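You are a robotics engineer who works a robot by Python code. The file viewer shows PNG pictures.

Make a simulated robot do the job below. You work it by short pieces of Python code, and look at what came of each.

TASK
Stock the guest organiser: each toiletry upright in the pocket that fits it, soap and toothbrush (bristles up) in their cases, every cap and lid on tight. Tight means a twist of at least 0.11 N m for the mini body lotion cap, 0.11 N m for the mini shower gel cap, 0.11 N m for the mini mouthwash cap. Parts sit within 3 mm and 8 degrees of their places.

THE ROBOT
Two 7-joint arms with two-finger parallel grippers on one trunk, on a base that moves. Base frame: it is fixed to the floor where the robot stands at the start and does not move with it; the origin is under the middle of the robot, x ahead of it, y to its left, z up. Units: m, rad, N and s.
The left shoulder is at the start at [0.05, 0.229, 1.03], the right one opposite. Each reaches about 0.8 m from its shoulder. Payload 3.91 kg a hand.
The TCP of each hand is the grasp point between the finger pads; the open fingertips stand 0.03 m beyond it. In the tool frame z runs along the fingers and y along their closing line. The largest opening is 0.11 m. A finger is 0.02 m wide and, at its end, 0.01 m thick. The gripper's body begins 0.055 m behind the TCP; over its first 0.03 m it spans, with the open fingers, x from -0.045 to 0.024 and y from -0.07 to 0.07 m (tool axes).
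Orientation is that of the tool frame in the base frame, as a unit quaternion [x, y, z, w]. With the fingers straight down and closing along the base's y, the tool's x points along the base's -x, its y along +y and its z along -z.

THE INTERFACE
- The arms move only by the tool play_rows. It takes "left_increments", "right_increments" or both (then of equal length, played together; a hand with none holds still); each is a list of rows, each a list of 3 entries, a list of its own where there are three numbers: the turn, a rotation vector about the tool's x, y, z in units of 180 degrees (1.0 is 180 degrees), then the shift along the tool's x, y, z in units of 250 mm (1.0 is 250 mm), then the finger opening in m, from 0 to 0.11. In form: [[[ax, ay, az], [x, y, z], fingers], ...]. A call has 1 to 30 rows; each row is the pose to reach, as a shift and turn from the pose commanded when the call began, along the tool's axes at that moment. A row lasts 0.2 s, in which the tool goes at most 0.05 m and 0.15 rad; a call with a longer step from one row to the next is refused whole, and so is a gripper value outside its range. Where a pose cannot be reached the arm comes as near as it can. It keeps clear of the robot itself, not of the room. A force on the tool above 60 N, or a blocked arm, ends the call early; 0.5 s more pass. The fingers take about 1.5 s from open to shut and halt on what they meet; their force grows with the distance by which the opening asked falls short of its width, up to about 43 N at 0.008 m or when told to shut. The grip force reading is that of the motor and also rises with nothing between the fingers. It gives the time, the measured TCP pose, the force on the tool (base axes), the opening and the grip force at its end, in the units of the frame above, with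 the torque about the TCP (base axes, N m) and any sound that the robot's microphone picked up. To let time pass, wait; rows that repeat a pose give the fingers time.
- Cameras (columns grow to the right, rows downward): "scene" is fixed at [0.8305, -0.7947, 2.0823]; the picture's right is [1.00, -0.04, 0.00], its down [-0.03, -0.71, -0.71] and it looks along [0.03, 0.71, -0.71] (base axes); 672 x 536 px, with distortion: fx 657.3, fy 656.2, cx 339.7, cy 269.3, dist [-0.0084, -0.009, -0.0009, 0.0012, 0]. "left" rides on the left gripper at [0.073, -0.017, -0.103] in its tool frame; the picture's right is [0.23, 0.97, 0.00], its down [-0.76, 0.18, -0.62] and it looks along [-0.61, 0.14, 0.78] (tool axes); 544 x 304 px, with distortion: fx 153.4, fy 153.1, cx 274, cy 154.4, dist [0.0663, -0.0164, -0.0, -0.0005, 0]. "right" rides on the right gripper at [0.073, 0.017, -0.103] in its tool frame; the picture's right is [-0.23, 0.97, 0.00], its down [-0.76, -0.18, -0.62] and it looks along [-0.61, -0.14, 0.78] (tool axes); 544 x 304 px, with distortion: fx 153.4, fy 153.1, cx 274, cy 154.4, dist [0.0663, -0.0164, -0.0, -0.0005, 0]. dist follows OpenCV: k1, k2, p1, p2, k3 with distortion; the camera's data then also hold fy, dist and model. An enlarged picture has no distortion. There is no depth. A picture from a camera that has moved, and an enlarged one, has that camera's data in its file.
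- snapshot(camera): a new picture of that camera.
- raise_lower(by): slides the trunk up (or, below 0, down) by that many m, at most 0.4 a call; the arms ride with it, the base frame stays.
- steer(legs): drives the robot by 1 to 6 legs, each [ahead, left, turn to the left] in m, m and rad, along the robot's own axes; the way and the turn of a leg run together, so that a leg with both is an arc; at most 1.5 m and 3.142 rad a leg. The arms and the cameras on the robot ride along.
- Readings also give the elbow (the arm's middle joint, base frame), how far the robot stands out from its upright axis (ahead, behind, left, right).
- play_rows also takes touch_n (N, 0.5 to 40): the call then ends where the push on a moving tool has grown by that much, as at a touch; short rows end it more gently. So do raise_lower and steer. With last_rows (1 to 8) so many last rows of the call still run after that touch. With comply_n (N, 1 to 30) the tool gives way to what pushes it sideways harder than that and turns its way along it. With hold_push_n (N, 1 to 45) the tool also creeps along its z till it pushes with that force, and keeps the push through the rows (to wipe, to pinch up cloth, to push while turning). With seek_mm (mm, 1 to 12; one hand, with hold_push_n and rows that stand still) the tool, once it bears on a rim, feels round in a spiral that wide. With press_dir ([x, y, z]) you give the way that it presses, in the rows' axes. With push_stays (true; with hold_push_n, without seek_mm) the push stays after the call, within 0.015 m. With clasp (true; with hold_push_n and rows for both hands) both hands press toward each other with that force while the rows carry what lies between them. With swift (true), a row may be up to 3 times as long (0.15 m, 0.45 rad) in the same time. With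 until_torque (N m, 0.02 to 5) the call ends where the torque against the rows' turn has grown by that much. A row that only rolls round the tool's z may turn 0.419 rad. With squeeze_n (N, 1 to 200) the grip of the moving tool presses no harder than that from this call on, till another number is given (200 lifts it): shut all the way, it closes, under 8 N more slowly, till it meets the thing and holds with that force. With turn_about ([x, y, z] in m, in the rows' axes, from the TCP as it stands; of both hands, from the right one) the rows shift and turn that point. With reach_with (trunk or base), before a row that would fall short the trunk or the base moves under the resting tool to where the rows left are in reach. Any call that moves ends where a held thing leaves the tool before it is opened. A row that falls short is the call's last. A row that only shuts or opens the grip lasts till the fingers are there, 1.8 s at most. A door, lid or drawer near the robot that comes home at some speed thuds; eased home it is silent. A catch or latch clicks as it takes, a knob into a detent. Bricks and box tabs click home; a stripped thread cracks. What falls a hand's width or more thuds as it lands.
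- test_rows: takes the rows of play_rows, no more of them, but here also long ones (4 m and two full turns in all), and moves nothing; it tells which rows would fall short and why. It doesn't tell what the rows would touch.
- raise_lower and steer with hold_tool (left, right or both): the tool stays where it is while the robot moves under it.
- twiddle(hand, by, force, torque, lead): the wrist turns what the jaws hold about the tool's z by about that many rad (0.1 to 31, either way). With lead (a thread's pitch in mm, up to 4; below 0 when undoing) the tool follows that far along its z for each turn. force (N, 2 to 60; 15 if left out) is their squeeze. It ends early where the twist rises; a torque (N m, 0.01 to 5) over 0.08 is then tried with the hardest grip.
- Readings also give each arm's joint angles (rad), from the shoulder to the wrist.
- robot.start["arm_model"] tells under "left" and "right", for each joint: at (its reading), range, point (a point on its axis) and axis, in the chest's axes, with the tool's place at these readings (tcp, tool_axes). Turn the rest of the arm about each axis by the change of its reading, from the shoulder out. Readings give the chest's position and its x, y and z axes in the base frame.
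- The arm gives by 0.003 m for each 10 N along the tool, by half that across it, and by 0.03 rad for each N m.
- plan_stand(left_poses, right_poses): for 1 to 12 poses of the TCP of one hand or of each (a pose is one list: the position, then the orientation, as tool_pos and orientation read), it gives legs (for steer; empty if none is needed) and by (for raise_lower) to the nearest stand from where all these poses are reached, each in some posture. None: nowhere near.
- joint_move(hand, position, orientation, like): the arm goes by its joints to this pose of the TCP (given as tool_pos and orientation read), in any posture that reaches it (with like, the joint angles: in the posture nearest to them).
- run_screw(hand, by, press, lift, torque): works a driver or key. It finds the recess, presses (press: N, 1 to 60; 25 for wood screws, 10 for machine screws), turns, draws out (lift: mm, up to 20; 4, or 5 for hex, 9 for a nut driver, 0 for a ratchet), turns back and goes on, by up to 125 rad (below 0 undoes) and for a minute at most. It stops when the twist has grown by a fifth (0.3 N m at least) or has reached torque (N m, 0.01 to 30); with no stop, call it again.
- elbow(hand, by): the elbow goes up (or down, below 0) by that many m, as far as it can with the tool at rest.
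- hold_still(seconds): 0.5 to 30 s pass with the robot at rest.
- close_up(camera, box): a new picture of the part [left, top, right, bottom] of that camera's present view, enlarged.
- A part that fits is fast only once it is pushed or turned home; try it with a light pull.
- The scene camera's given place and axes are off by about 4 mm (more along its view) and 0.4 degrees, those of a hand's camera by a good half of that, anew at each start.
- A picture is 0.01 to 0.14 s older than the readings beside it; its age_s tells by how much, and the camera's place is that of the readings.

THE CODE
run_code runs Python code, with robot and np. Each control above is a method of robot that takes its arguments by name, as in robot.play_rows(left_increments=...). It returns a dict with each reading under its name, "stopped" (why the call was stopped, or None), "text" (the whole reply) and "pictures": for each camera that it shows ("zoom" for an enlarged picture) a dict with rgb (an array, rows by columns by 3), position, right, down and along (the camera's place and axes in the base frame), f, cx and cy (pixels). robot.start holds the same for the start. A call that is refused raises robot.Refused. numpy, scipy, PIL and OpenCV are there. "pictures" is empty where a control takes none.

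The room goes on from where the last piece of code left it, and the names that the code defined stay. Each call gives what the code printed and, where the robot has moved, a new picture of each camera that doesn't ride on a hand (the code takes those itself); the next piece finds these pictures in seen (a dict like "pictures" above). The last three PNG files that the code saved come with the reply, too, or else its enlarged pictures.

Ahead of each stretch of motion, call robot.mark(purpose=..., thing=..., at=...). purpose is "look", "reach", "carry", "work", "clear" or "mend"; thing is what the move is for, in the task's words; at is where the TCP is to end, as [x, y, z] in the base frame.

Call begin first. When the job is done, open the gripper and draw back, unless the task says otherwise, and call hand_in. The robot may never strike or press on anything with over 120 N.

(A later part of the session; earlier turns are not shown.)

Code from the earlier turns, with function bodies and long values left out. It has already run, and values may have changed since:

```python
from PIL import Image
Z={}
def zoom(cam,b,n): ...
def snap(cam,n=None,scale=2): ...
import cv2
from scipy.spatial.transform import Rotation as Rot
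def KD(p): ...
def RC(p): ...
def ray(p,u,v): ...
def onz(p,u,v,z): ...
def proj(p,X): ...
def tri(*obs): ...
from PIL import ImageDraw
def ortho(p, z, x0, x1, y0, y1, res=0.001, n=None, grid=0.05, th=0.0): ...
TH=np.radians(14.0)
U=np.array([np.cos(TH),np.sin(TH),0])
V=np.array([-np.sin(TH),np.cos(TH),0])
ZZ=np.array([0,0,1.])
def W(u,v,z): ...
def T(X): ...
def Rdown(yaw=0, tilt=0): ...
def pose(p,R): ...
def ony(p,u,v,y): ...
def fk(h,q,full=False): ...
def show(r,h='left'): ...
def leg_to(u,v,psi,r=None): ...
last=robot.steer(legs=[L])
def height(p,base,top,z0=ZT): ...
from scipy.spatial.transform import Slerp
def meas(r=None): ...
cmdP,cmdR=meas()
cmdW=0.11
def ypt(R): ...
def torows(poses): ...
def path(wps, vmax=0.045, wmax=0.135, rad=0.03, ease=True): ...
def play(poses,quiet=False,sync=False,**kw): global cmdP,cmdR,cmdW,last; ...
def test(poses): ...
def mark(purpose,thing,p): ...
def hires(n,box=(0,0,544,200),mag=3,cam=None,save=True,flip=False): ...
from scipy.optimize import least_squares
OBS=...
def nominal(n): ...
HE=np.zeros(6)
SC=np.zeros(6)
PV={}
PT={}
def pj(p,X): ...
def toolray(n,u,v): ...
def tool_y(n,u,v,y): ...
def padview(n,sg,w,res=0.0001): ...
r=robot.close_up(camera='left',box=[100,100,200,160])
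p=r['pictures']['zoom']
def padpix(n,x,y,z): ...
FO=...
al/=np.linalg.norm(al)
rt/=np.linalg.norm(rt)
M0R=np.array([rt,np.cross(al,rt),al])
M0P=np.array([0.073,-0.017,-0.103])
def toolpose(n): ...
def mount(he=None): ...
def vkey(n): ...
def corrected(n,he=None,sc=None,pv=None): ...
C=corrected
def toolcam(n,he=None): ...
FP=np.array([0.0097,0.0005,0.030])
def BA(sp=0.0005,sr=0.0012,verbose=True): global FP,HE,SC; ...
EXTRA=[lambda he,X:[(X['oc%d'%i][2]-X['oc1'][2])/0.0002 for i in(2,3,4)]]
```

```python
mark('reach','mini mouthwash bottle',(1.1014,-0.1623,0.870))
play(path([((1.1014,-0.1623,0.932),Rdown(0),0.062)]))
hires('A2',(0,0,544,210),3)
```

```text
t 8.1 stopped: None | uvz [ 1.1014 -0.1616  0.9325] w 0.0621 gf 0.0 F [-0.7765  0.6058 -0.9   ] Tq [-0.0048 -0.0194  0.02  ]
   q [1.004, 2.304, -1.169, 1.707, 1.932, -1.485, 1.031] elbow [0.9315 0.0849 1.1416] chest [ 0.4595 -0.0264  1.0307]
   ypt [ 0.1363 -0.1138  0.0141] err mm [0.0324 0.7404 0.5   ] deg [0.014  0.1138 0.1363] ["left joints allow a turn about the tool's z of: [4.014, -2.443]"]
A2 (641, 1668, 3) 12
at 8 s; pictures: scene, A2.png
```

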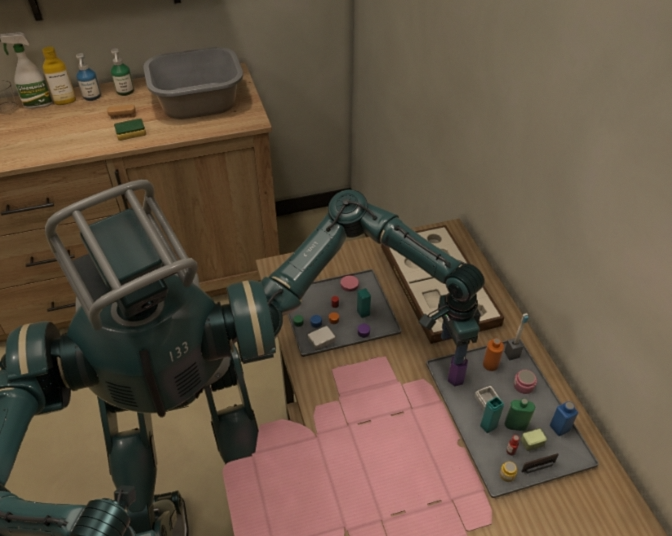

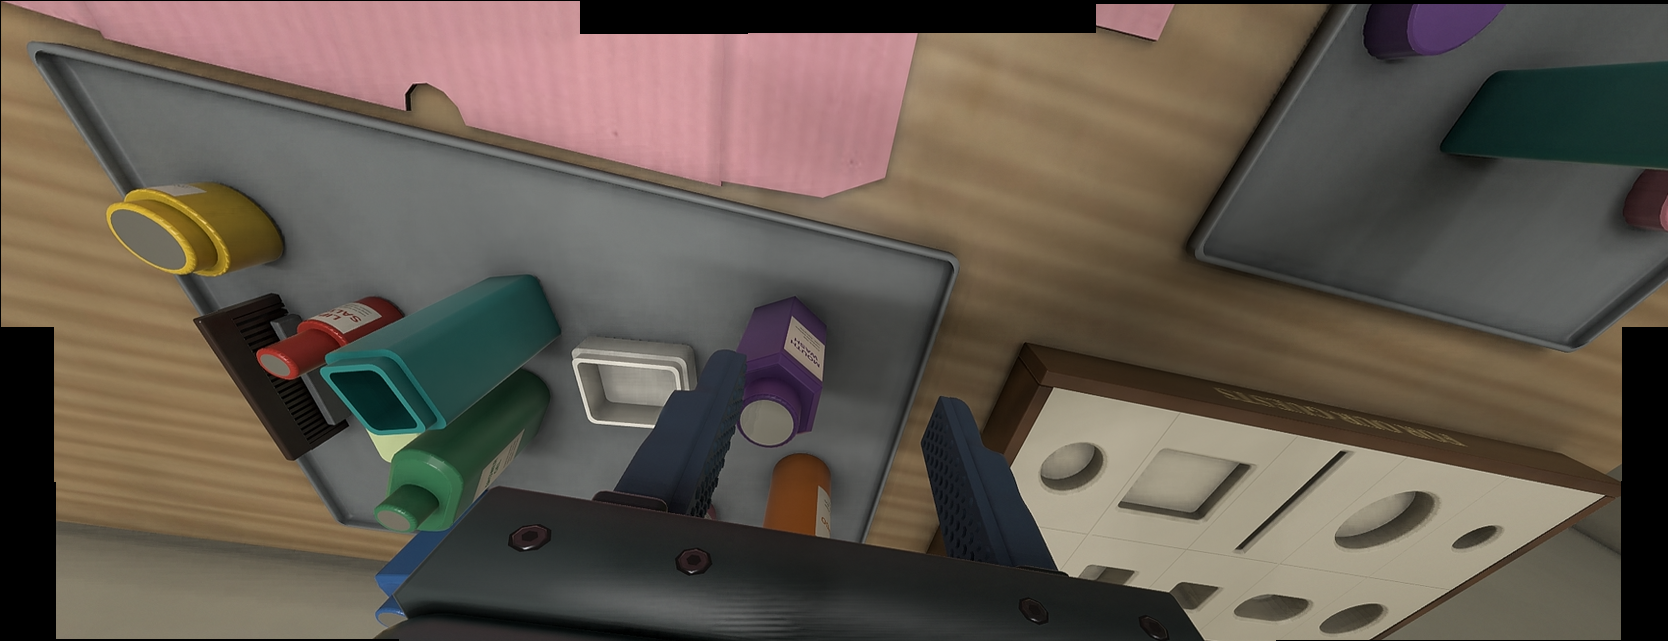

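```python
from scipy.ndimage import gaussian_filter1d
def Wn(Q): Q=np.asarray(Q,float);return Q[...,0:1]*U+Q[...,1:2]*V+Q[...,2:3]*ZZ
def samp(p,Q):
    sh=Q.shape[:-1];uv=pj(p,Wn(Q).reshape(-1,3)).astype('f4')
    return cv2.remap(p['rgb'].astype('f4'),uv[:,0].reshape(sh),uv[:,1].reshape(sh),cv2.INTER_LINEAR)
def edges(p,pts,nrm,z,dr,sig=0.0002,sign=0):
    t=np.linspace(-dr,dr,81);Q=pts[:,None,:]+nrm[:,None,:]*t[None,:,None]
    I=samp(p,np.concatenate([Q,np.full(Q.shape[:2]+(1,),z)],2))
    g=gaussian_filter1d(I,sig/(t[1]-t[0]),axis=1,order=1)
    g=np.linalg.norm(g,axis=2) if sign==0 else sign*g.mean(2)
    k=g[:,2:-2].argmax(1)+2
    return pts+nrm*t[k][:,None],g[np.arange(len(k)),k]
def circfit(n,c,r,dr=0.0015,arc=(0,360),sign=0,it=2,fixr=False):
    p=C(n) if isinstance(n,str) else n;c=np.array(c,float)
    for i in range(it):
        a=np.radians(np.linspace(*arc,72,endpoint=False));N=np.stack([np.cos(a),np.sin(a)],1)
        E,g=edges(p,c[:2]+r*N,N,c[2],dr*(1 if i==0 else 0.6),sign=sign)
        s_=least_squares(lambda x:(np.linalg.norm(E-x[:2],axis=1)-(r if fixr else x[2]))*1000,[c[0],c[1],r],loss='cauchy',f_scale=0.15,x_scale=0.001)
        c[:2]=s_.x[:2];r=r if fixr else s_.x[2]
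    return c,r,np.mean(np.abs(s_.fun)<0.3)
def linefit(n,a,b,z,dr=0.002,sign=0):
    p=C(n);a=np.array(a,float);b=np.array(b,float);d=(b-a)/np.linalg.norm(b-a);N=np.array([-d[1],d[0]]);t=np.linspace(0,1,40)
    pts=a+(b-a)*t[:,None];E,g=edges(p,pts,np.tile(N,(40,1)),z,dr,sign=sign);o=(E-pts)@N
    s_=least_squares(lambda x:(x[0]*(1-t)+x[1]*t-o)*1000,[np.median(o)]*2,loss='cauchy',f_scale=0.15,x_scale=0.001)
    return a+N*s_.x[0],b+N*s_.x[1],np.mean(np.abs(s_.fun)<0.3)
def isect(l1,l2):
    t=np.linalg.solve(np.stack([l1[1]-l1[0],l2[0]-l2[1]],1),l2[0]-l1[0]);return l1[0]+t[0]*(l1[1]-l1[0])
def setobs(k,n,uvz):
    uv=pj(C(n),W(*uvz))[0];OBS[k]=[o for o in OBS.get(k,[]) if o[0]!=n]+[(n,float(uv[0]),float(uv[1]))]
for k,uv in dict(red=(275,363),yellow=(148,239),green=(397,516),purple=(767,422),oc1=(1053,387),oc2=(1607,496)).items(): OBS[k].append(('A2',*uv))
RAD=dict(red=.0049,yellow=.0113,green=.0058,blue=.0085,purple=.0100,orange=.0068)
for k in RAD:
    for n,u,v in list(OBS[k]):
        c,r,q=circfit(n,T(onz(C(n),u,v,PT[k][2])),RAD[k],0.0013)
        print(k,n,c,round(r*1000,2),round(q,2))
        if q>0.6:setobs(k,n,c)
oc=[PT['oc%d'%i][:2] for i in(1,2,3,4)]
for i in range(4):
    k='oc%d'%(i+1)
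    for n,u,v in list(OBS[k]):
        c=T(onz(C(n),u,v,PT[k][2]))[:2];ls=[]
        for j in(i-1,(i+1)%4):
            d=oc[j]-oc[i];d/=np.linalg.norm(d);ls.append(linefit(n,c+d*0.003,c+d*0.04,PT[k][2]))
        x=isect(*ls);print(k,n,x,(x-c)*1000,ls[0][2],ls[1][2]);setobs(k,n,[*x,PT[k][2]])
BA()
```

```text
red A0 [ 1.1557 -0.383   0.8629] 5.52 0.6
red A1 [ 1.1571 -0.3844  0.8629] 5.26 0.75
red t3 [ 1.1566 -0.3836  0.8629] 4.82 1.0
red t2 [ 1.1566 -0.3837  0.8629] 4.82 1.0
red A2 [ 1.1581 -0.384   0.8629] 4.78 0.9
yellow A0 [ 1.1247 -0.4305  0.8394] 11.82 0.75
yellow A1 [ 1.1256 -0.4319  0.8394] 10.69 1.0
yellow t3 [ 1.126  -0.4314  0.8394] 11.47 0.74
yellow A2 [ 1.127  -0.4324  0.8394] 10.74 1.0
green A0 [ 1.1977 -0.3283  0.8996] 5.77 0.9
green A1 [ 1.1962 -0.3273  0.8996] 6.57 0.71
green t2 [ 1.1966 -0.3269  0.8996] 5.79 1.0
green A2 [ 1.1972 -0.3264  0.8996] 5.8 0.56
blue A0 [ 1.2855 -0.3618  0.894 ] 8.73 0.57
blue A1 [ 1.2863 -0.3607  0.894 ] 8.42 0.9
blue t2 [ 1.286  -0.3591  0.894 ] 8.5 1.0
purple A1 [ 1.102  -0.1625  0.8905] 9.95 1.0
purple t1 [ 1.1012 -0.1617  0.8905] 9.98 1.0
purple A2 [ 1.1227 -0.1844  0.8905] 9.95 1.0
orange A1 [ 1.2113 -0.1617  0.8973] 6.87 0.94
orange t1 [ 1.211  -0.1613  0.8973] 6.88 1.0
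oc1 A1 [ 1.1056 -0.0542] [0.1254 0.6162] 1.0 1.0
oc1 org [ 1.1047 -0.0532] [-0.7379  0.3745] 1.0 1.0
oc1 A2 [ 1.1058 -0.0539] [-0.1388  0.1441] 1.0 1.0
oc2 A1 [1.0971 0.294 ] [ 0.0801 -1.6032] 1.0 1.0
oc2 org [1.0959 0.2957] [-1.0521 -0.518 ] 1.0 1.0
oc2 A2 [1.0964 0.2934] [-0.3732 -1.7199] 1.0 1.0
oc3 A1 [1.2759 0.2986] [-1.4632 -1.7126] 1.0 0.975
oc3 org [1.2754 0.3004] [-1.6611  1.5232] 1.0 1.0
oc4 A1 [ 1.2844 -0.0495] [ 0.0497 -1.7218] 0.9 1.0
oc4 org [ 1.284  -0.0483] [-0.0543  1.3071] 1.0 1.0
HE [ 2.1053  1.0549 -2.011 ] [-0.1233 -0.3656  0.186 ] sd [0.7744 0.3198 1.1524] [0.0814 0.1797 0.1004]
SC [ 6.6124 -1.3746  0.2565] [-0.2694  0.3861  0.4602] FP [ 9.6978  1.1001 30.3755] [[0.5, -0.9], [0.5, 0.1], [-0.6, 0.9], [-0.1, 0.1], [0.4, -0.1], [0.7, 0.1], [-1.5, 0.0]]
red [ 1.158  -0.3845  0.8627] [1.2 0.8 1.7] [[-0.2, 1.0], [1.1, -0.2], [0.1, -0.1], [0.2, -0.3], [-0.5, -0.3]]
yellow [ 1.1268 -0.4323  0.8393] [1.2 0.9 1.7] [[-0.0, 0.6], [-0.4, 0.1], [-0.5, 0.1], [0.4, 0.3]]
green [ 1.1978 -0.3281  0.8993] [1.3 0.7 1.6] [[-0.7, 2.2], [-0.5, -1.6], [0.5, 0.8], [-0.8, 0.9]]
blue [ 1.287  -0.3612  0.8943] [1.5 0.9 1.7] [[0.7, -0.3], [-0.2, -0.5], [0.1, 0.4]]
purple [ 1.0983 -0.1823  0.9191] [1.  0.9 2.4] [[-57.0, 0.0], [17.5, -2.4], [3.3, -14.7]]
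orange [ 1.2131 -0.162   0.8966] [1.3 0.9 2. ] [[0.1, 0.4], [-0.1, 0.2]]
oc1 [ 1.1061 -0.0539  0.8365] [0.9 1.1 2.1] [[1.3, -0.0], [-0.3, 0.5], [-1.0, 0.3]]
oc2 [1.0975 0.2947 0.8365] [1.1 2.7 2.1] [[0.5, 0.3], [-0.7, 1.3], [-0.2, 1.1]]
oc3 [1.2774 0.2996 0.8366] [1.5 2.8 2.1] [[-1.0, -0.1], [-0.7, -0.6]]
oc4 [ 1.2854 -0.0498  0.8365] [1.5 1.4 2.1] [[-0.4, -0.4], [0.0, -0.5]]
A0 [-0.0576  0.1494 -0.0522] [-0.0087  0.0061  0.046 ]
A1 [ 0.4191 -0.5791  0.0972] [0.0236 0.0233 0.0126]
A2 [-0.4032  0.427  -0.0472] [-0.0218 -0.0638 -0.0719]
at 8 s; pictures: none, as the robot has not moved
```

```python
OBS['purple']=[o for o in OBS['purple'] if o[0]!='A2']
BA()
c,r,q=circfit('A2',(1.1227,-0.1844,PT['purple'][2]),0.01);print(c,r,q)
hires('A2p',(215,85,306,160),6,save=False);Z['A2p']['key']='A2'
a=np.array(ortho(C('A2p'),0.803,1.08,1.17,-0.23,-0.14,0.0002,None,0.01,TH))
b=np.array(ortho(C('A2p'),0.874,1.08,1.17,-0.23,-0.14,0.0002,None,0.01,TH))
Image.fromarray(np.hstack([a,b])).save('pp.png')
zoom('scene',[425,335,509,402],'t1b')
```

```text
HE [ 1.471   1.074  -2.1274] [-0.118  -0.1505  0.172 ] sd [0.6965 0.3128 1.1545] [0.0805 0.1439 0.0983]
SC [ 1.1721 -1.6172 -2.9081] [-0.2456  0.1096  0.5175] FP [ 9.6635  1.0371 30.3288] [[0.6, -1.0], [0.5, -0.0], [-0.7, 0.9], [-0.0, 0.1], [0.4, -0.0], [0.8, 0.1], [-1.5, -0.0]]
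red [ 1.1576 -0.3842  0.8625] [1.2 0.8 1.6] [[-0.4, 1.3], [0.7, -0.2], [0.3, -0.3], [0.4, -0.5], [-0.2, -1.1]]
yellow [ 1.1265 -0.4321  0.8393] [1.2 0.9 1.7] [[-0.1, 1.1], [-0.5, 0.5], [-0.2, -0.1], [0.6, -0.5]]
green [ 1.1973 -0.3276  0.8992] [1.2 0.7 1.6] [[-0.3, 1.8], [-0.6, -1.9], [-0.1, 0.5], [-0.5, 0.5]]
blue [ 1.2865 -0.3605  0.894 ] [1.5 0.9 1.7] [[0.9, -0.7], [-0.3, -0.3], [0.1, 0.7]]
purple [ 1.1021 -0.1624  0.8906] [0.9 0.6 2. ] [[0.0, -0.1], [0.1, -0.0]]
orange [ 1.2124 -0.1615  0.8964] [1.2 0.8 1.9] [[-0.0, -0.0], [0.0, -0.0]]
oc1 [ 1.1058 -0.0539  0.8362] [0.8 1.  2. ] [[0.3, 0.0], [0.4, 0.0], [-0.1, -0.2]]
oc2 [1.097  0.2946 0.8362] [1.  2.6 2. ] [[0.2, 0.1], [-0.1, 0.3], [-0.1, 0.3]]
oc3 [1.2764 0.2994 0.8363] [1.4 2.7 2.1] [[-0.5, 0.0], [-0.5, -0.3]]
oc4 [ 1.2848 -0.0493  0.8362] [1.4 1.4 2.1] [[-0.3, -0.1], [-0.1, -0.3]]
A0 [-0.1027  0.112  -0.0805] [-0.0158  0.0133  0.0512]
A1 [ 0.2216 -0.0226  0.0978] [-0.0117 -0.0017 -0.0039]
A2 [-0.1229 -0.0721  0.0109] [ 0.0178 -0.0063 -0.0472]
[ 1.1225 -0.1844  0.8906] 0.009952772719575216 1.0
A2p (447, 540, 3) 4
t1b {'f': 5252.1, 'cx': -681.2, 'cy': -525.8} (538, 672, 3)
at 8 s; pictures: pp.png, t1b.png
```

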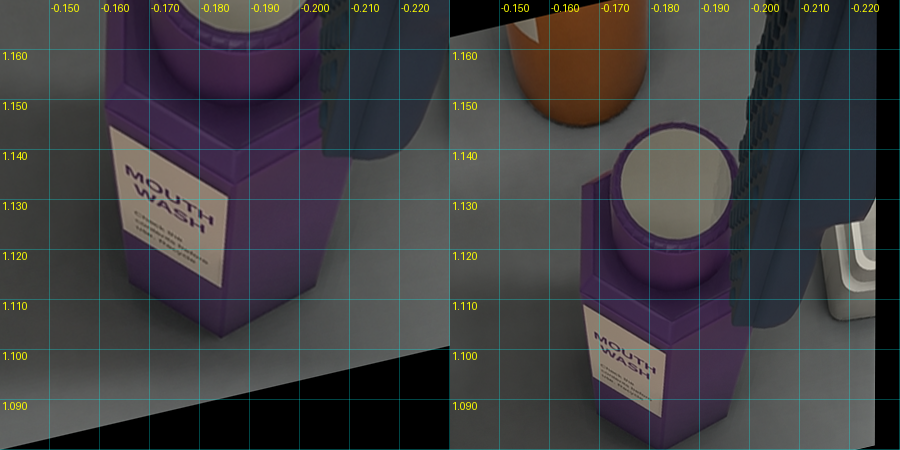

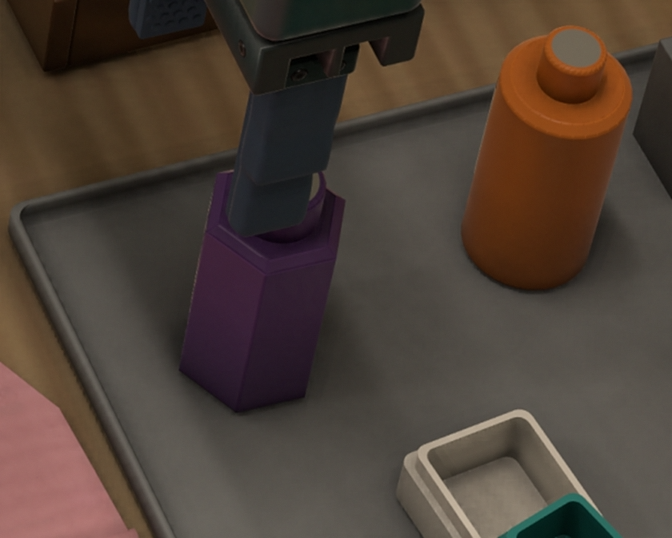

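```python
def box_of(uvz,rad=0.03):
    tp,tr=meas();mp,mr=mount();R=tr.apply(mr)
    p=dict(f=153.4,fy=153.1,cx=274,cy=154.4,dist=[0.0663,-0.0164,0,-0.0005,0],position=tp+tr.apply(mp),right=R[0],down=R[1],along=R[2])
    Q=np.array([[a,b,0] for a in(-rad,rad) for b in(-rad,rad)])+np.array(uvz)
    uv=proj(p,Wn(Q));return (max(0,uv[:,0].min()),max(0,uv[:,1].min()),min(544,uv[:,0].max()),min(304,uv[:,1].max()))
def look(n,uvz,rad=0.03,mag=6,key=None,save=False):
    b=list(box_of(uvz,rad))
    for i,m in((0,544/mag),(1,304/mag)):
        if b[i+2]-b[i]<m: c=(b[i+2]+b[i])/2;b[i]=max(0,c-m/2);b[i+2]=b[i]+m
    p=hires(n,b,mag,save=save)
    if key:p['key']=key
    return p
def resync(n):
    # the commanded pose is taken to be the pose from which picture n was measured (position only)
    global cmdP
    d=T(C(n)['tp']-cmdP);cmdP=C(n)['tp'].copy();return d*1000
def grip(sq,w=0.0):
    return play([(cmdP,cmdR,w)],squeeze_n=sq)
mark('reach','mini mouthwash bottle',(1.1225,-0.1844,0.870))
play(path([((1.1225,-0.1844,0.925),Rdown(-0.7),0.056)]))
look('A3',(1.1225,-0.1844,0.88),0.03,save=True)
c,r,q=circfit('A3',(1.1225,-0.1844,0.8906),0.01,0.002);print(c,r,q,'tool',T(C('A3')['tp']))
if q>0.6 and np.linalg.norm(c[:2]-[1.1225,-0.1844])<0.003:
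    print(resync('A3'))
    play(path([((c[0],c[1],0.870),None,None)],vmax=0.025))
    grip(25)
    hires('A4',(180,60,362,200),4)
```

```text
t 8.9 stopped: None | uvz [ 1.1223 -0.1829  0.9244] w 0.0561 gf 0.0 F [ 0.5091  0.3884 -0.2   ] Tq [ 0.0049 -0.0218 -0.03  ]
   q [0.969, 2.206, -1.145, 1.595, 1.915, -1.489, 1.009] elbow [0.9463 0.0617 1.1346] chest [ 0.4594 -0.0265  1.0307]
   ypt [-0.4465 -0.2276  0.027 ] err mm [-0.2202  1.4619 -0.6   ] deg [0.0293 0.2273 0.2536] ["left joints allow a turn about the tool's z of: [4.014, -2.443]"]
A3 (375, 540, 3) 2
[ 1.1224 -0.1839  0.8906] 0.009889743014180843 1.0 tool [ 1.1218 -0.1825  0.9247]
[-0.745   1.9499 -0.3335]
t 10.1 stopped: None | uvz [ 1.1209 -0.1834  0.8707] w 0.0561 gf 0.1 F [ 0.4368 -0.315   0.1   ] Tq [0.0024 0.0097 0.04  ]
   q [0.993, 2.173, -1.299, 1.63, 1.881, -1.344, 1.014] elbow [0.9529 0.0572 1.1201] chest [ 0.4595 -0.0264  1.0307]
   ypt [-0.9148 -0.1268 -0.1007] err mm [-1.4624  0.4291  0.7   ] deg [-0.0989  0.1282 -0.2149] ["left joints allow a turn about the tool's z of: [4.014, -2.443]"]
t 11.4 stopped: None | uvz [ 1.121  -0.1836  0.8708] w 0.0363 gf 25.6 F [-0.2911  0.0726 -0.1   ] Tq [0.0097 0.0388 0.02  ]
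   q [0.993, 2.173, -1.297, 1.628, 1.881, -1.344, 1.014] elbow [0.9529 0.0572 1.1201] chest [ 0.4595 -0.0264  1.0307]
   ypt [-0.9148 -0.1268 -0.1007] err mm [-1.4137  0.2109  0.8   ] deg [-0.0989  0.1282 -0.2149] ["left joints allow a turn about the tool's z of: [4.014, -2.443]"]
A4 (552, 712, 3) 4
at 11 s; pictures: scene, A3.png, A4.png
```

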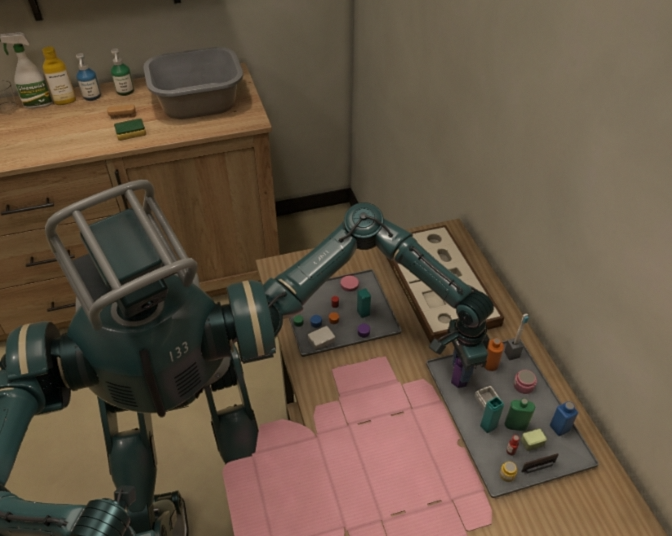

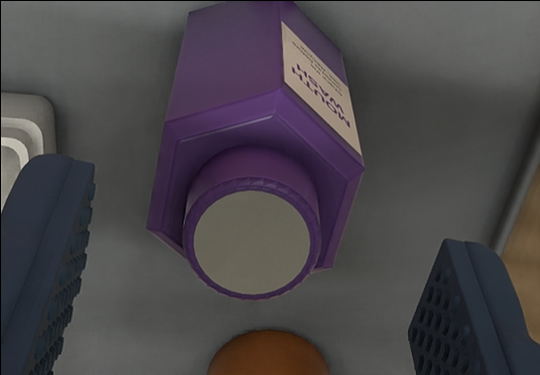

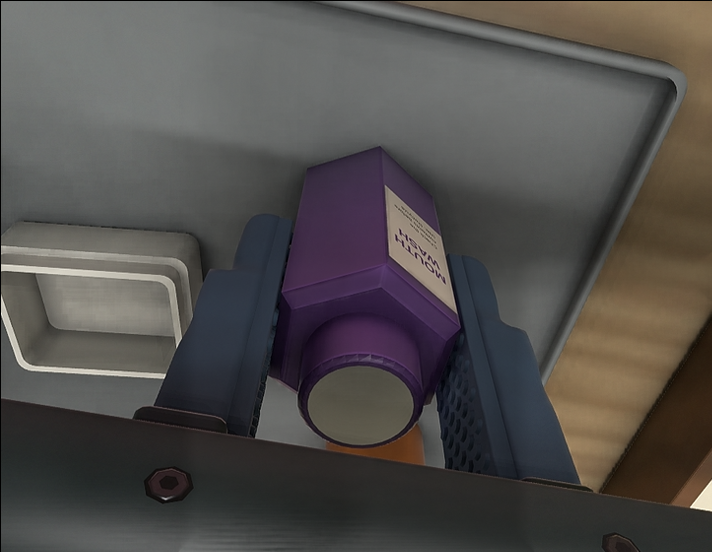

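```python
for n in('A2p','A3','A4'):
    c,r,q=circfit(n,(1.1225,-0.184,0.8906),0.01,0.002);print(n,c,r,q,T(C(n)['tp']))
def intool(n,uvz): p=C(n);return p['tr'].inv().apply(W(*uvz)-p['tp'])
print('in hand',intool('A4',c)*1000)
def orgframe():
    o1,o2,o3,o4=[PT['oc%d'%i] for i in(1,2,3,4)]
    d=(o2-o1)+(o3-o4);return o1,o2,o3,o4,np.degrees(np.arctan2(-d[0],d[1]))
def pocket(row,col):
    o1,o2,o3,o4,y=orgframe();a=0.25+0.5*row;b=0.1+0.2*col
    return (1-a)*((1-b)*o1+b*o2)+a*((1-b)*o4+b*o3)
OY=orgframe()[4];print(OY,[[pocket(i,j) for j in range(5)] for i in(0,1)])
held=intool('A4',c)
def tcp_for(uv,R,heldp,z):
    o=T(R.apply(heldp));return (uv[0]-o[0],uv[1]-o[1],z)
Rp=Rdown(OY-30);tg=tcp_for(pocket(1,0),Rp,held,0.917);print(tg)
ps=path([((1.1225,-0.180,0.932),None,None),((tg[0],tg[1],0.935),Rp,None),(tg,None,None)],rad=0.035)
print(test(ps))
mark('carry','mini mouthwash bottle',(tg[0],tg[1],0.877))
play(ps)
hires('B1',(0,0,544,210),3)
look('B1z',pocket(1,0),0.04,key='B1',save=True)
```

```text
A2p [ 1.1225 -0.1844  0.8906] 0.009951631336297926 1.0 [ 1.1009 -0.1613  0.9328]
A3 [ 1.1224 -0.1839  0.8906] 0.00988832010766172 1.0 [ 1.1218 -0.1825  0.9247]
A4 [ 1.1219 -0.1845  0.8906] 0.0098754764267405 0.9861111111111112 [ 1.1213 -0.1843  0.8708]
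in hand [ -0.5564  -0.1246 -19.8223]
1.4141629563383016 [[array([ 1.1497, -0.0179,  0.8362]), array([1.1479, 0.0518, 0.8362]), array([1.1462, 0.1215, 0.8362]), array([1.1444, 0.1912, 0.8362]), array([1.1427, 0.261 , 0.8362])], [array([ 1.2392, -0.0156,  0.8362]), array([1.2375, 0.0541, 0.8362]), array([1.2358, 0.1239, 0.8362]), array([1.2341, 0.1936, 0.8362]), array([1.2324, 0.2633, 0.8362])]]
(np.float64(1.238775273950197), np.float64(-0.01522940292500987), 0.917)
every row is in reach
t 13.4 stopped: None | uvz [ 1.2383 -0.0171  0.9174] w 0.0363 gf 25.3 F [ 0.2424  0.1457 -0.1   ] Tq [-0.0218 -0.0049 -0.03  ]
   q [1.141, 2.189, -1.382, 0.974, 1.862, -1.573, -0.127] elbow [0.9501 0.0706 1.0999] chest [ 0.4595 -0.0265  1.0307]
   ypt [-28.7049  -0.1283   0.099 ] err mm [-0.5228 -1.8379  0.4   ] deg [ 0.1483  0.0651 -0.1189] ["left joints allow a turn about the tool's z of: [2.793, -3.491]"]
B1 (641, 1668, 3) 12
B1z (471, 539, 3) 2
at 13 s; pictures: scene, B1.png, B1z.png
```

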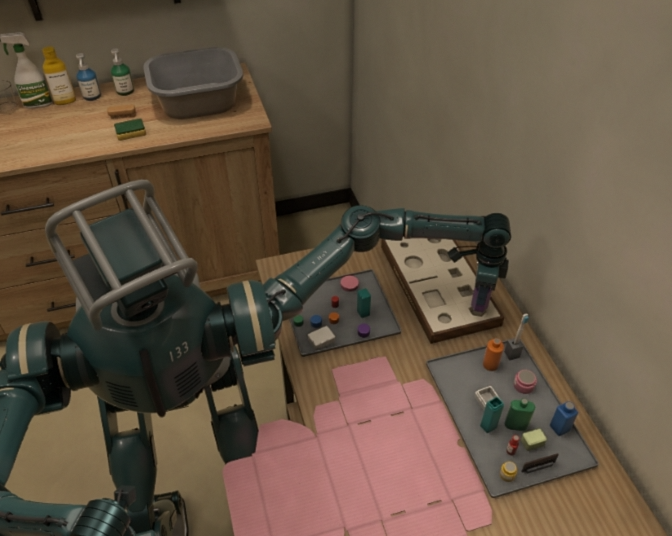

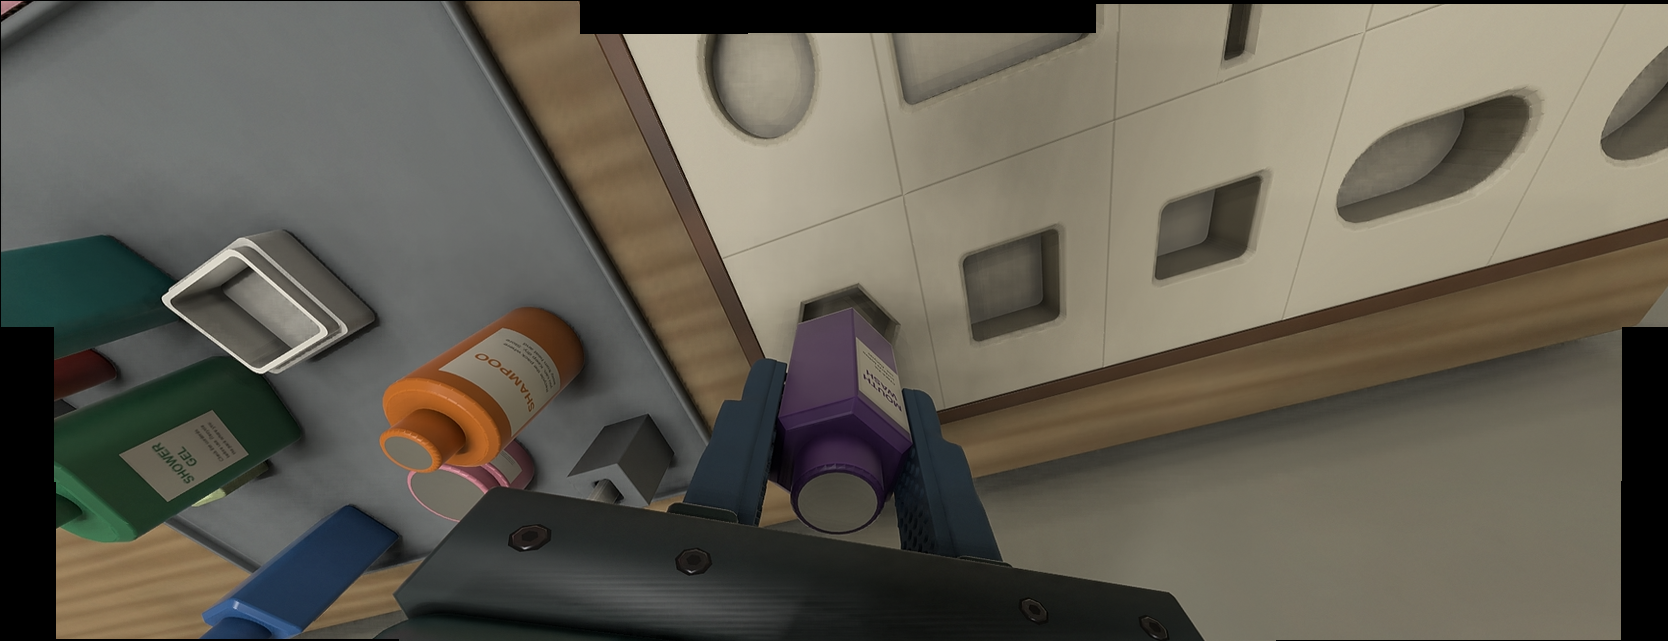

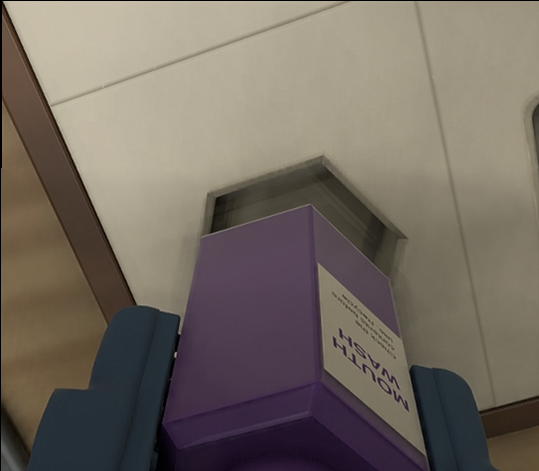

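```python
def ridge(n,a,b,z,dr=0.003):
    p=C(n);a=np.array(a[:2],float);b=np.array(b[:2],float);d=(b-a)/np.linalg.norm(b-a);N=np.array([-d[1],d[0]]);t=np.linspace(0,1,60)
    pts=a+(b-a)*t[:,None];s=np.linspace(-dr,dr,121);Q=pts[:,None,:]+N*s[None,:,None]
    I=samp(p,np.concatenate([Q,np.full(Q.shape[:2]+(1,),z)],2)).mean(2)
    ok=I.min(1)>25
    I=gaussian_filter1d(I,1.5,axis=0)
    g=gaussian_filter1d(I,0.0003/(s[1]-s[0]),axis=1,order=2);o=s[g[:,5:-5].argmax(1)+5]
    if ok.sum()<20: return a,b,0
    s_=least_squares(lambda x:(x[0]*(1-t)+x[1]*t-o)[ok]*1000,[np.median(o[ok])]*2,loss='cauchy',f_scale=0.1,x_scale=0.001)
    return a+N*s_.x[0],b+N*s_.x[1],np.sum(np.abs(s_.fun)<0.2)/60
def gridpt(a,b):
    o1,o2,o3,o4,y=orgframe();return (1-a)*((1-b)*o1+b*o2)+a*((1-b)*o4+b*o3)
def gridobs(n,store=True,qmin=0.6,quiet=False):
    z=PT['oc1'][2];out={}
    for j in range(0,6):
        b=j/5
        for i,a in enumerate((0,0.5,1)):
            if j in(0,5) and i!=1: continue
            if j in(0,5): l1=linefit(n,gridpt(0.4,b)[:2],gridpt(0.6,b)[:2],z,0.003,sign=(1 if j==0 else -1))
            else: l1=ridge(n,gridpt(max(0.01,a-0.15),b),gridpt(min(0.99,a+0.15),b),z)
            if i==1: l2=ridge(n,gridpt(a,max(0.005,b-0.08)),gridpt(a,min(0.995,b+0.08)),z)
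            else: l2=linefit(n,gridpt(a,b-0.06)[:2],gridpt(a,b+0.06)[:2],z,0.003,sign=(-1 if i==0 else 1))
            if min(l1[2],l2[2])>qmin:
                x=isect(l1,l2);d=x-gridpt(a,b)[:2]
                if np.linalg.norm(d)<0.004:
                    out[(i,j)]=d
                    if store:setobs('g%d%d'%(i,j),n,[*x,z])
    if not quiet: print(n,{k:np.round(v*1000,1).tolist() for k,v in out.items()})
    return out
for n in('A1','A2','B1','org'): gridobs(n)
c,r,q=circfit('B1',T(onz(C('B1'),409,452,PT['orange'][2])),0.0069);print(c,r,q);setobs('orange','B1',c)
def gridcon(he,X):
    r=[]
    for k,P in X.items():
        if k[0]=='g' and k[1:].isdigit():
            a=int(k[1])/2;b=int(k[2])/5
            r+=list((P-((1-a)*((1-b)*X['oc1']+b*X['oc2'])+a*((1-b)*X['oc4']+b*X['oc3'])))/0.0002)
    r+=list((X['oc1']+X['oc3']-X['oc2']-X['oc4'])/0.0001)+[(X['oc2']-X['oc1'])@(X['oc4']-X['oc1'])/0.35/0.0001]
    return r
EXTRA=EXTRA[:1]+[gridcon]
for k in [k for k in OBS if len(OBS[k])<2]: SINGLE=OBS.pop(k)
BA()
```

```text
A1 {(0, 1): [-0.0, -0.3], (1, 1): [-0.1, -0.4], (0, 2): [0.0, -0.5], (1, 2): [-0.2, -0.4], (0, 3): [-0.0, -0.5], (1, 3): [-0.4, -0.5], (2, 3): [-0.1, -0.4], (0, 4): [-0.1, -0.5], (1, 4): [-0.2, -0.5], (2, 4): [-0.2, -0.5], (1, 5): [-0.4, -0.2]}
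A2 {(0, 1): [0.1, -0.1], (1, 1): [-0.2, -0.2], (0, 2): [0.0, -0.3], (1, 2): [-0.4, -0.3], (0, 3): [-0.1, -0.4], (1, 3): [-0.4, -0.3], (0, 4): [-0.1, -0.6], (1, 4): [-0.7, -0.5], (1, 5): [-0.7, -0.7]}
B1 {(1, 0): [0.2, 1.2], (1, 1): [0.1, 1.1], (1, 2): [0.0, 1.1], (2, 2): [0.1, 1.1], (2, 3): [-0.1, 0.9], (2, 4): [-0.3, 0.9]}
org {(1, 0): [-0.3, -0.1], (0, 1): [-0.1, -0.1], (1, 1): [-0.3, -0.3], (2, 1): [-0.0, -0.4], (0, 2): [-0.0, -0.0], (1, 2): [-0.2, -0.2], (2, 2): [-0.0, -0.4], (0, 3): [0.1, 0.0], (1, 3): [-0.2, -0.2], (2, 3): [-0.0, -0.5], (0, 4): [0.1, 0.2], (1, 4): [-0.1, -0.2], (2, 4): [-0.0, -0.4], (1, 5): [-0.1, 0.0]}
[ 1.213  -0.1605  0.8964] 0.006921646759860315 1.0
HE [ 1.1911  1.1278 -1.6792] [-0.1118 -0.1498  0.1544] sd [0.5902 0.2462 1.0317] [0.0626 0.107  0.0827]
SC [ 1.6998 -3.7831 -1.6846] [-0.232   0.0954  0.5778] FP [ 9.6257  0.8895 30.287 ] [[0.6, -1.0], [0.5, -0.1], [-0.7, 1.0], [-0.1, 0.2], [0.5, 0.0], [0.9, 0.2], [-1.7, -0.1]]
red [ 1.1583 -0.3845  0.8617] [0.9 0.6 1.3] [[-0.4, 1.3], [0.7, -0.2], [0.2, -0.3], [0.3, -0.5], [-0.2, -1.0]]
yellow [ 1.1272 -0.4325  0.8384] [0.9 0.7 1.4] [[-0.2, 1.2], [-0.5, 0.7], [-0.4, -0.1], [0.6, -0.3]]
green [ 1.1981 -0.3278  0.8984] [0.9 0.6 1.3] [[-0.3, 1.9], [-0.5, -2.0], [-0.2, 0.5], [-0.5, 0.6]]
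blue [ 1.2875 -0.3607  0.8933] [1.1 0.7 1.4] [[1.1, -0.7], [-0.3, -0.4], [0.1, 0.8]]
purple [ 1.1027 -0.1622  0.8895] [0.7 0.6 1.6] [[0.0, -0.0], [0.0, -0.0]]
orange [ 1.2133 -0.1612  0.8954] [0.7 0.5 1.2] [[0.0, 0.1], [0.4, -0.2], [-0.1, -0.4]]
oc1 [ 1.1062 -0.0534  0.835 ] [0.6 0.4 1.3] [[0.2, -0.0], [0.3, 0.1], [-0.2, -0.4]]
oc2 [1.0971 0.2961 0.835 ] [0.8 1.2 1.3] [[-0.1, -0.1], [-0.1, 0.3], [-0.3, 0.0]]
oc3 [1.2767 0.3008 0.835 ] [0.9 1.2 1.3] [[-0.6, -0.4], [-0.7, 0.0]]
oc4 [ 1.2858 -0.0487  0.835 ] [0.8 0.5 1.3] [[-0.4, -0.2], [0.1, -0.0]]
g01 [1.1044 0.0165 0.835 ] [0.6 0.6 1.3] [[0.2, 0.1], [0.1, -0.3], [0.1, -0.1]]
g11 [1.1942 0.0189 0.835 ] [0.7 0.6 1.3] [[0.2, 0.0], [0.0, -0.1], [-0.1, 0.1], [0.2, -0.2]]
g02 [1.1026 0.0864 0.8349] [0.6 0.7 1.3] [[0.3, 0.1], [0.2, -0.1], [0.0, 0.0]]
g12 [1.1923 0.0888 0.835 ] [0.7 0.7 1.3] [[0.2, 0.0], [-0.1, 0.1], [-0.1, 0.2], [0.1, -0.2]]
g03 [1.1008 0.1563 0.8349] [0.7 0.9 1.3] [[0.2, 0.1], [0.1, -0.0], [-0.1, 0.1]]
g13 [1.1905 0.1586 0.835 ] [0.7 0.9 1.3] [[0.0, 0.2], [-0.1, 0.0], [0.1, -0.1]]
g23 [1.2803 0.161  0.835 ] [0.8 0.9 1.3] [[0.2, -0.2], [-0.0, -0.0], [-0.3, -0.2]]
g04 [1.099  0.2262 0.8349] [0.7 1.  1.3] [[0.1, 0.1], [0.3, 0.0], [-0.0, 0.2]]
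g14 [1.1887 0.2285 0.835 ] [0.8 1.  1.3] [[0.2, 0.0], [-0.3, 0.3], [-0.0, -0.1]]
g24 [1.2785 0.2309 0.835 ] [0.9 1.1 1.3] [[0.2, -0.1], [0.0, 0.1], [-0.3, -0.1]]
g15 [1.1869 0.2985 0.835 ] [0.8 1.2 1.3] [[-0.3, 0.1], [-0.1, 0.3], [-0.1, 0.1]]
g10 [ 1.196 -0.051  0.835] [0.7 0.5 1.3] [[-0.0, 0.1], [0.4, -0.1]]
g22 [1.2822 0.0911 0.835 ] [0.8 0.7 1.3] [[-0.1, -0.2], [-0.2, -0.2]]
A0 [-0.104   0.1134 -0.0453] [-0.0162  0.0072  0.0541]
A1 [0.2075 0.2147 0.2591] [-0.0191  0.004   0.0108]
A2 [-0.1419  0.0003  0.0036] [ 0.0159 -0.0044 -0.0348]
B1 [ 0.0302 -0.2913 -0.1963] [-0.0047 -0.0065 -0.0192]
at 13 s; pictures: none, as the robot has not moved
```

```python
OY=orgframe()[4];ZO=PT['oc1'][2];print(OY,ZO)
def poly(c,yaw,pts):
    a=np.radians(yaw);R=np.array([[np.cos(a),-np.sin(a)],[np.sin(a),np.cos(a)]]);return np.array(pts)@R.T+np.array(c[:2])
def ngon(r,n=48,a0=0): a=np.radians(a0)+np.arange(n)*2*np.pi/n;return r*np.stack([np.cos(a),np.sin(a)],1)
def rect(a,b): return np.array([[a,b],[-a,b],[-a,-b],[a,-b]])/2
def view(n,c,z,half=0.035,res=0.00012,shapes=(),grid=0.01,gamma=1.0):
    p=C(n);hu,hv=(half,half) if np.isscalar(half) else half
    if gamma!=1: p['rgb']=(255*(p['rgb']/255.)**gamma).astype('u1')
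    I=ortho(p,z,c[0]-hu,c[0]+hu,c[1]-hv,c[1]+hv,res,None,grid,TH);d=ImageDraw.Draw(I,'RGBA')
    for k,s_ in enumerate(shapes):
        P=[((c[1]+hv-q[1])/res,(c[0]+hu-q[0])/res) for q in s_];d.line(P+P[:1],fill=[(255,0,0,200),(0,255,0,200),(0,90,255,200)][k%3])
    return np.array(I)
def side(*ims,n='v'):
    h=max(i.shape[0] for i in ims);Image.fromarray(np.hstack([np.pad(i,((0,h-i.shape[0]),(0,4),(0,0))) for i in ims])).save(n+'.png')
def heldat(n,hp): p=C(n);return T(p['tp']+p['tr'].apply(hp))
pk=pocket(1,0);hp=held+np.array([0,0,0.0875]);b=heldat('B1z',hp);yw=ypt(C('B1z')['tr']);print(pk,b,yw)
side(view('B1z',pk,ZO,shapes=[poly(pk,OY,ngon(0.0185/0.866,6,30)),poly(pk,OY,ngon(0.022/0.866,6,30))]),view('B1z',b,b[2],shapes=[poly(b,yw[0],ngon(0.0185/0.866,6,0))]))
side(view('B1',pocket(1,2)-[0.0,0.0,0],ZO,half=(0.035,0.11),res=0.00016,shapes=[poly(pocket(1,1),OY,rect(.037,.037)),poly(pocket(1,2),OY,rect(.028,.033)),poly(pocket(1,3),OY,rect(.029,.053))]),n='v2')
```

```text
1.491047248680721 0.8349603523704859
[ 1.24   -0.0149  0.835 ] [ 1.2389 -0.017   0.8505] [-28.6304  -0.0624   0.2388]
at 13 s; pictures: v.png, v2.png
```

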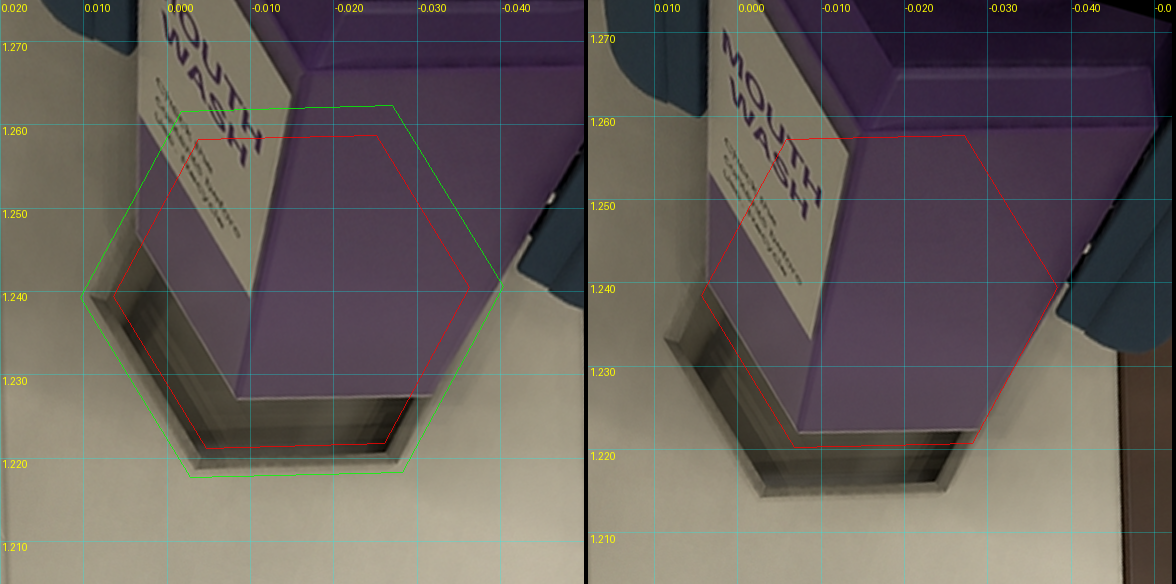

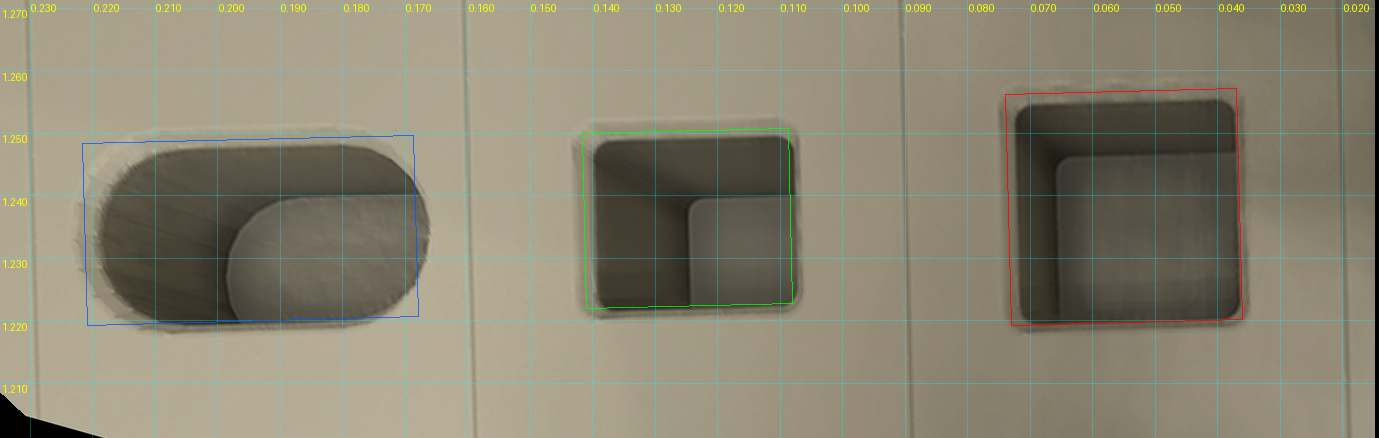

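```python
def lower(uv,zs,R=None,touch=5,step=0.005,fine=0.0015,lat=0.008,**kw):
    # zs=(z where the fine steps begin, last z); the sideways correction ends within the first `lat` m
    p0=T(cmdP);R0=cmdR;R=R or cmdR;sl=Slerp([0,1],Rot.concatenate([R0,R]))
    n1=max(0,int(np.ceil((p0[2]-zs[0])/step)));z1=list(np.linspace(p0[2],zs[0],n1+1)[1:]) if n1 else []
    st=z1[-1] if z1 else p0[2];n2=max(1,int(np.ceil((st-zs[1])/fine)));zz=z1+list(np.linspace(st,zs[1],n2+1)[1:])
    ps=[]
    for z in zz:
        k=min(1,(p0[2]-z)/lat);ps.append((W(p0[0]+k*(uv[0]-p0[0]),p0[1]+k*(uv[1]-p0[1]),z),sl(k),cmdW))
    return play(ps,touch_n=touch,**kw)
print(resync('B1'))
tg=T(cmdP)[:2]+(pk-b)[:2]-[0.0002,0]
lower(tg,(0.884,0.872),lat=0.005)
print(last['text'])
```

```text
[-0.3304 -1.7139  1.1449]
t 16.4 stopped: stopped in row 12 (left hand): the force on the tool changed by as much as was asked; the commanded pose now lies on the row's line, as far along as the tool got | uvz [ 1.24   -0.014   0.8792] w 0.0363 gf 25.7 F [0.0242 0.097  0.9   ] Tq [0.   0.   0.01]
   q [1.22, 2.18, -1.501, 0.995, 1.854, -1.497, -0.12] elbow [0.9529 0.0765 1.0875] chest [ 0.4594 -0.0264  1.0307]
   ypt [-28.5912  -0.1282   0.0991] err mm [0.7709 0.8182 7.2   ] deg [ 0.1484  0.0652 -0.0053] ["left joints allow a turn about the tool's z of: [2.793, -3.491]", "stopped in row 12 (left hand): the force on the tool changed by as much as was asked; the commanded pose now lies on the row's line, as far along as the tool got"]
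clock: 16.4
left_tool_pos: [1.2066, 0.2864, 0.8792]
left_orientation: [0.127, 0.992, 0.001, -0.001]
left_ft_force: [0.0, 0.1, 0.9]
left_ft_torque: [0.0, 0.0, 0.01]
left_width: 0.0363
left_gripper_force: 25.7
left_joint angles: [1.22, 2.18, -1.501, 0.995, 1.854, -1.497, -0.12]
left_elbow: [0.9061, 0.3048, 1.0875]
right_tool_pos: [0.5205, -0.4232, 1.0278]
right_orientation: [0.614, 0.79, 0.0, -0.001]
right_ft_force: [0.2, 0.9, 0.3]
right_ft_torque: [0.03, 0.01, -0.01]
right_width: 0.11
right_gripper_force: 0.0
right_joint angles: [1.747, 0.225, -1.204, 1.208, 1.595, -2.009, 1.019]
right_elbow: [0.2678, -0.3243, 1.0935]
left joints allow a turn about the tool's z of: [2.793, -3.491]
trunk travel left (down, up): [-0.25, 0.253]
robot x, y, heading: [0.4521, 0.0878, -1.326]
stands out: [0.556, 0.295, 0.828, 0.352]
chest position: [0.4521, 0.0855, 1.0307]
chest axes: [[0.2475, -0.9689, 0.0], [0.9689, 0.2475, 0.0001], [-0.0001, 0.0, 1.0]]
stopped in row 12 (left hand): the force on the tool changed by as much as was asked; the commanded pose now lies on the row's line, as far along as the tool got
at 16 s; pictures: scene
```

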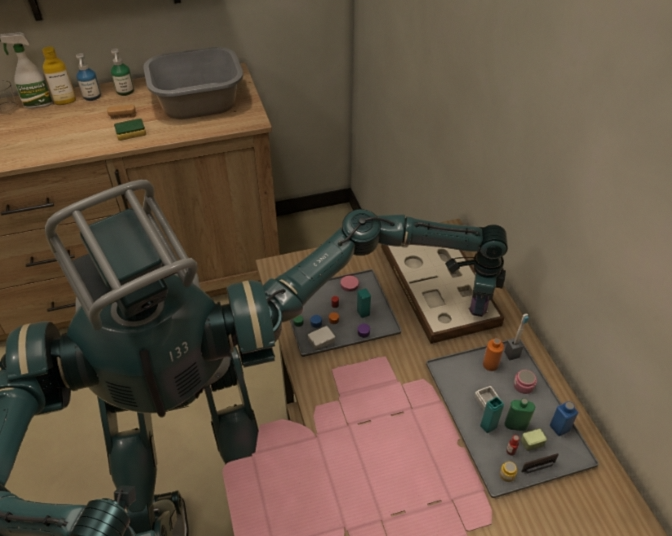

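```python
def tcp_of(G,R,zt=0.012):
    return tuple(np.array(G)-T(R.apply([0,0,zt])))
def release(w,**kw): return play([(cmdP,cmdR,w)],**kw)
def up(dz): p=T(cmdP);return (p[0],p[1],p[2]+dz)
mark('clear','mini mouthwash bottle',up(0.065))
release(0.052,quiet=True)
Ro=Rdown(0,20);G=(PT['orange'][0],PT['orange'][1],0.862);hv=tcp_of((G[0],G[1],0.918),Ro)
ps=path([(up(0.075),None,None),((hv[0],hv[1],0.955),Ro,0.058),(hv,None,None)])
print(test(ps))
mark('reach','mini shampoo bottle',tcp_of(G,Ro))
play(ps)
hires('C1',(0,0,544,210),3)
look('C1z',(G[0],G[1],0.88),0.03,key='C1',save=True)
print(circfit('C1z',PT['orange'],0.0069,0.002))
```

```text
every row is in reach
t 19.2 stopped: None | uvz [ 1.2091 -0.1617  0.9307] w 0.0576 gf 0.1 F [-0.3397  0.2908  0.2   ] Tq [-0.0048 -0.0194  0.01  ]
   q [0.958, 2.224, -1.199, 1.52, 1.648, -1.248, 0.981] elbow [0.9476 0.0633 1.1335] chest [ 0.4595 -0.0264  1.0301]
   ypt [ 0.3131 20.1699 -0.2133] err mm [-0.1083 -0.5222  1.4237] deg [-0.2128 -0.1704  0.3134] ["left joints allow a turn about the tool's z of: [3.84, -2.618]"]
C1 (641, 1668, 3) 12
C1z (354, 539, 3) 2
(array([ 1.2141, -0.1607,  0.8954]), np.float64(0.007010850996637659), np.float64(1.0))
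at 19 s; pictures: scene, C1.png, C1z.png
```

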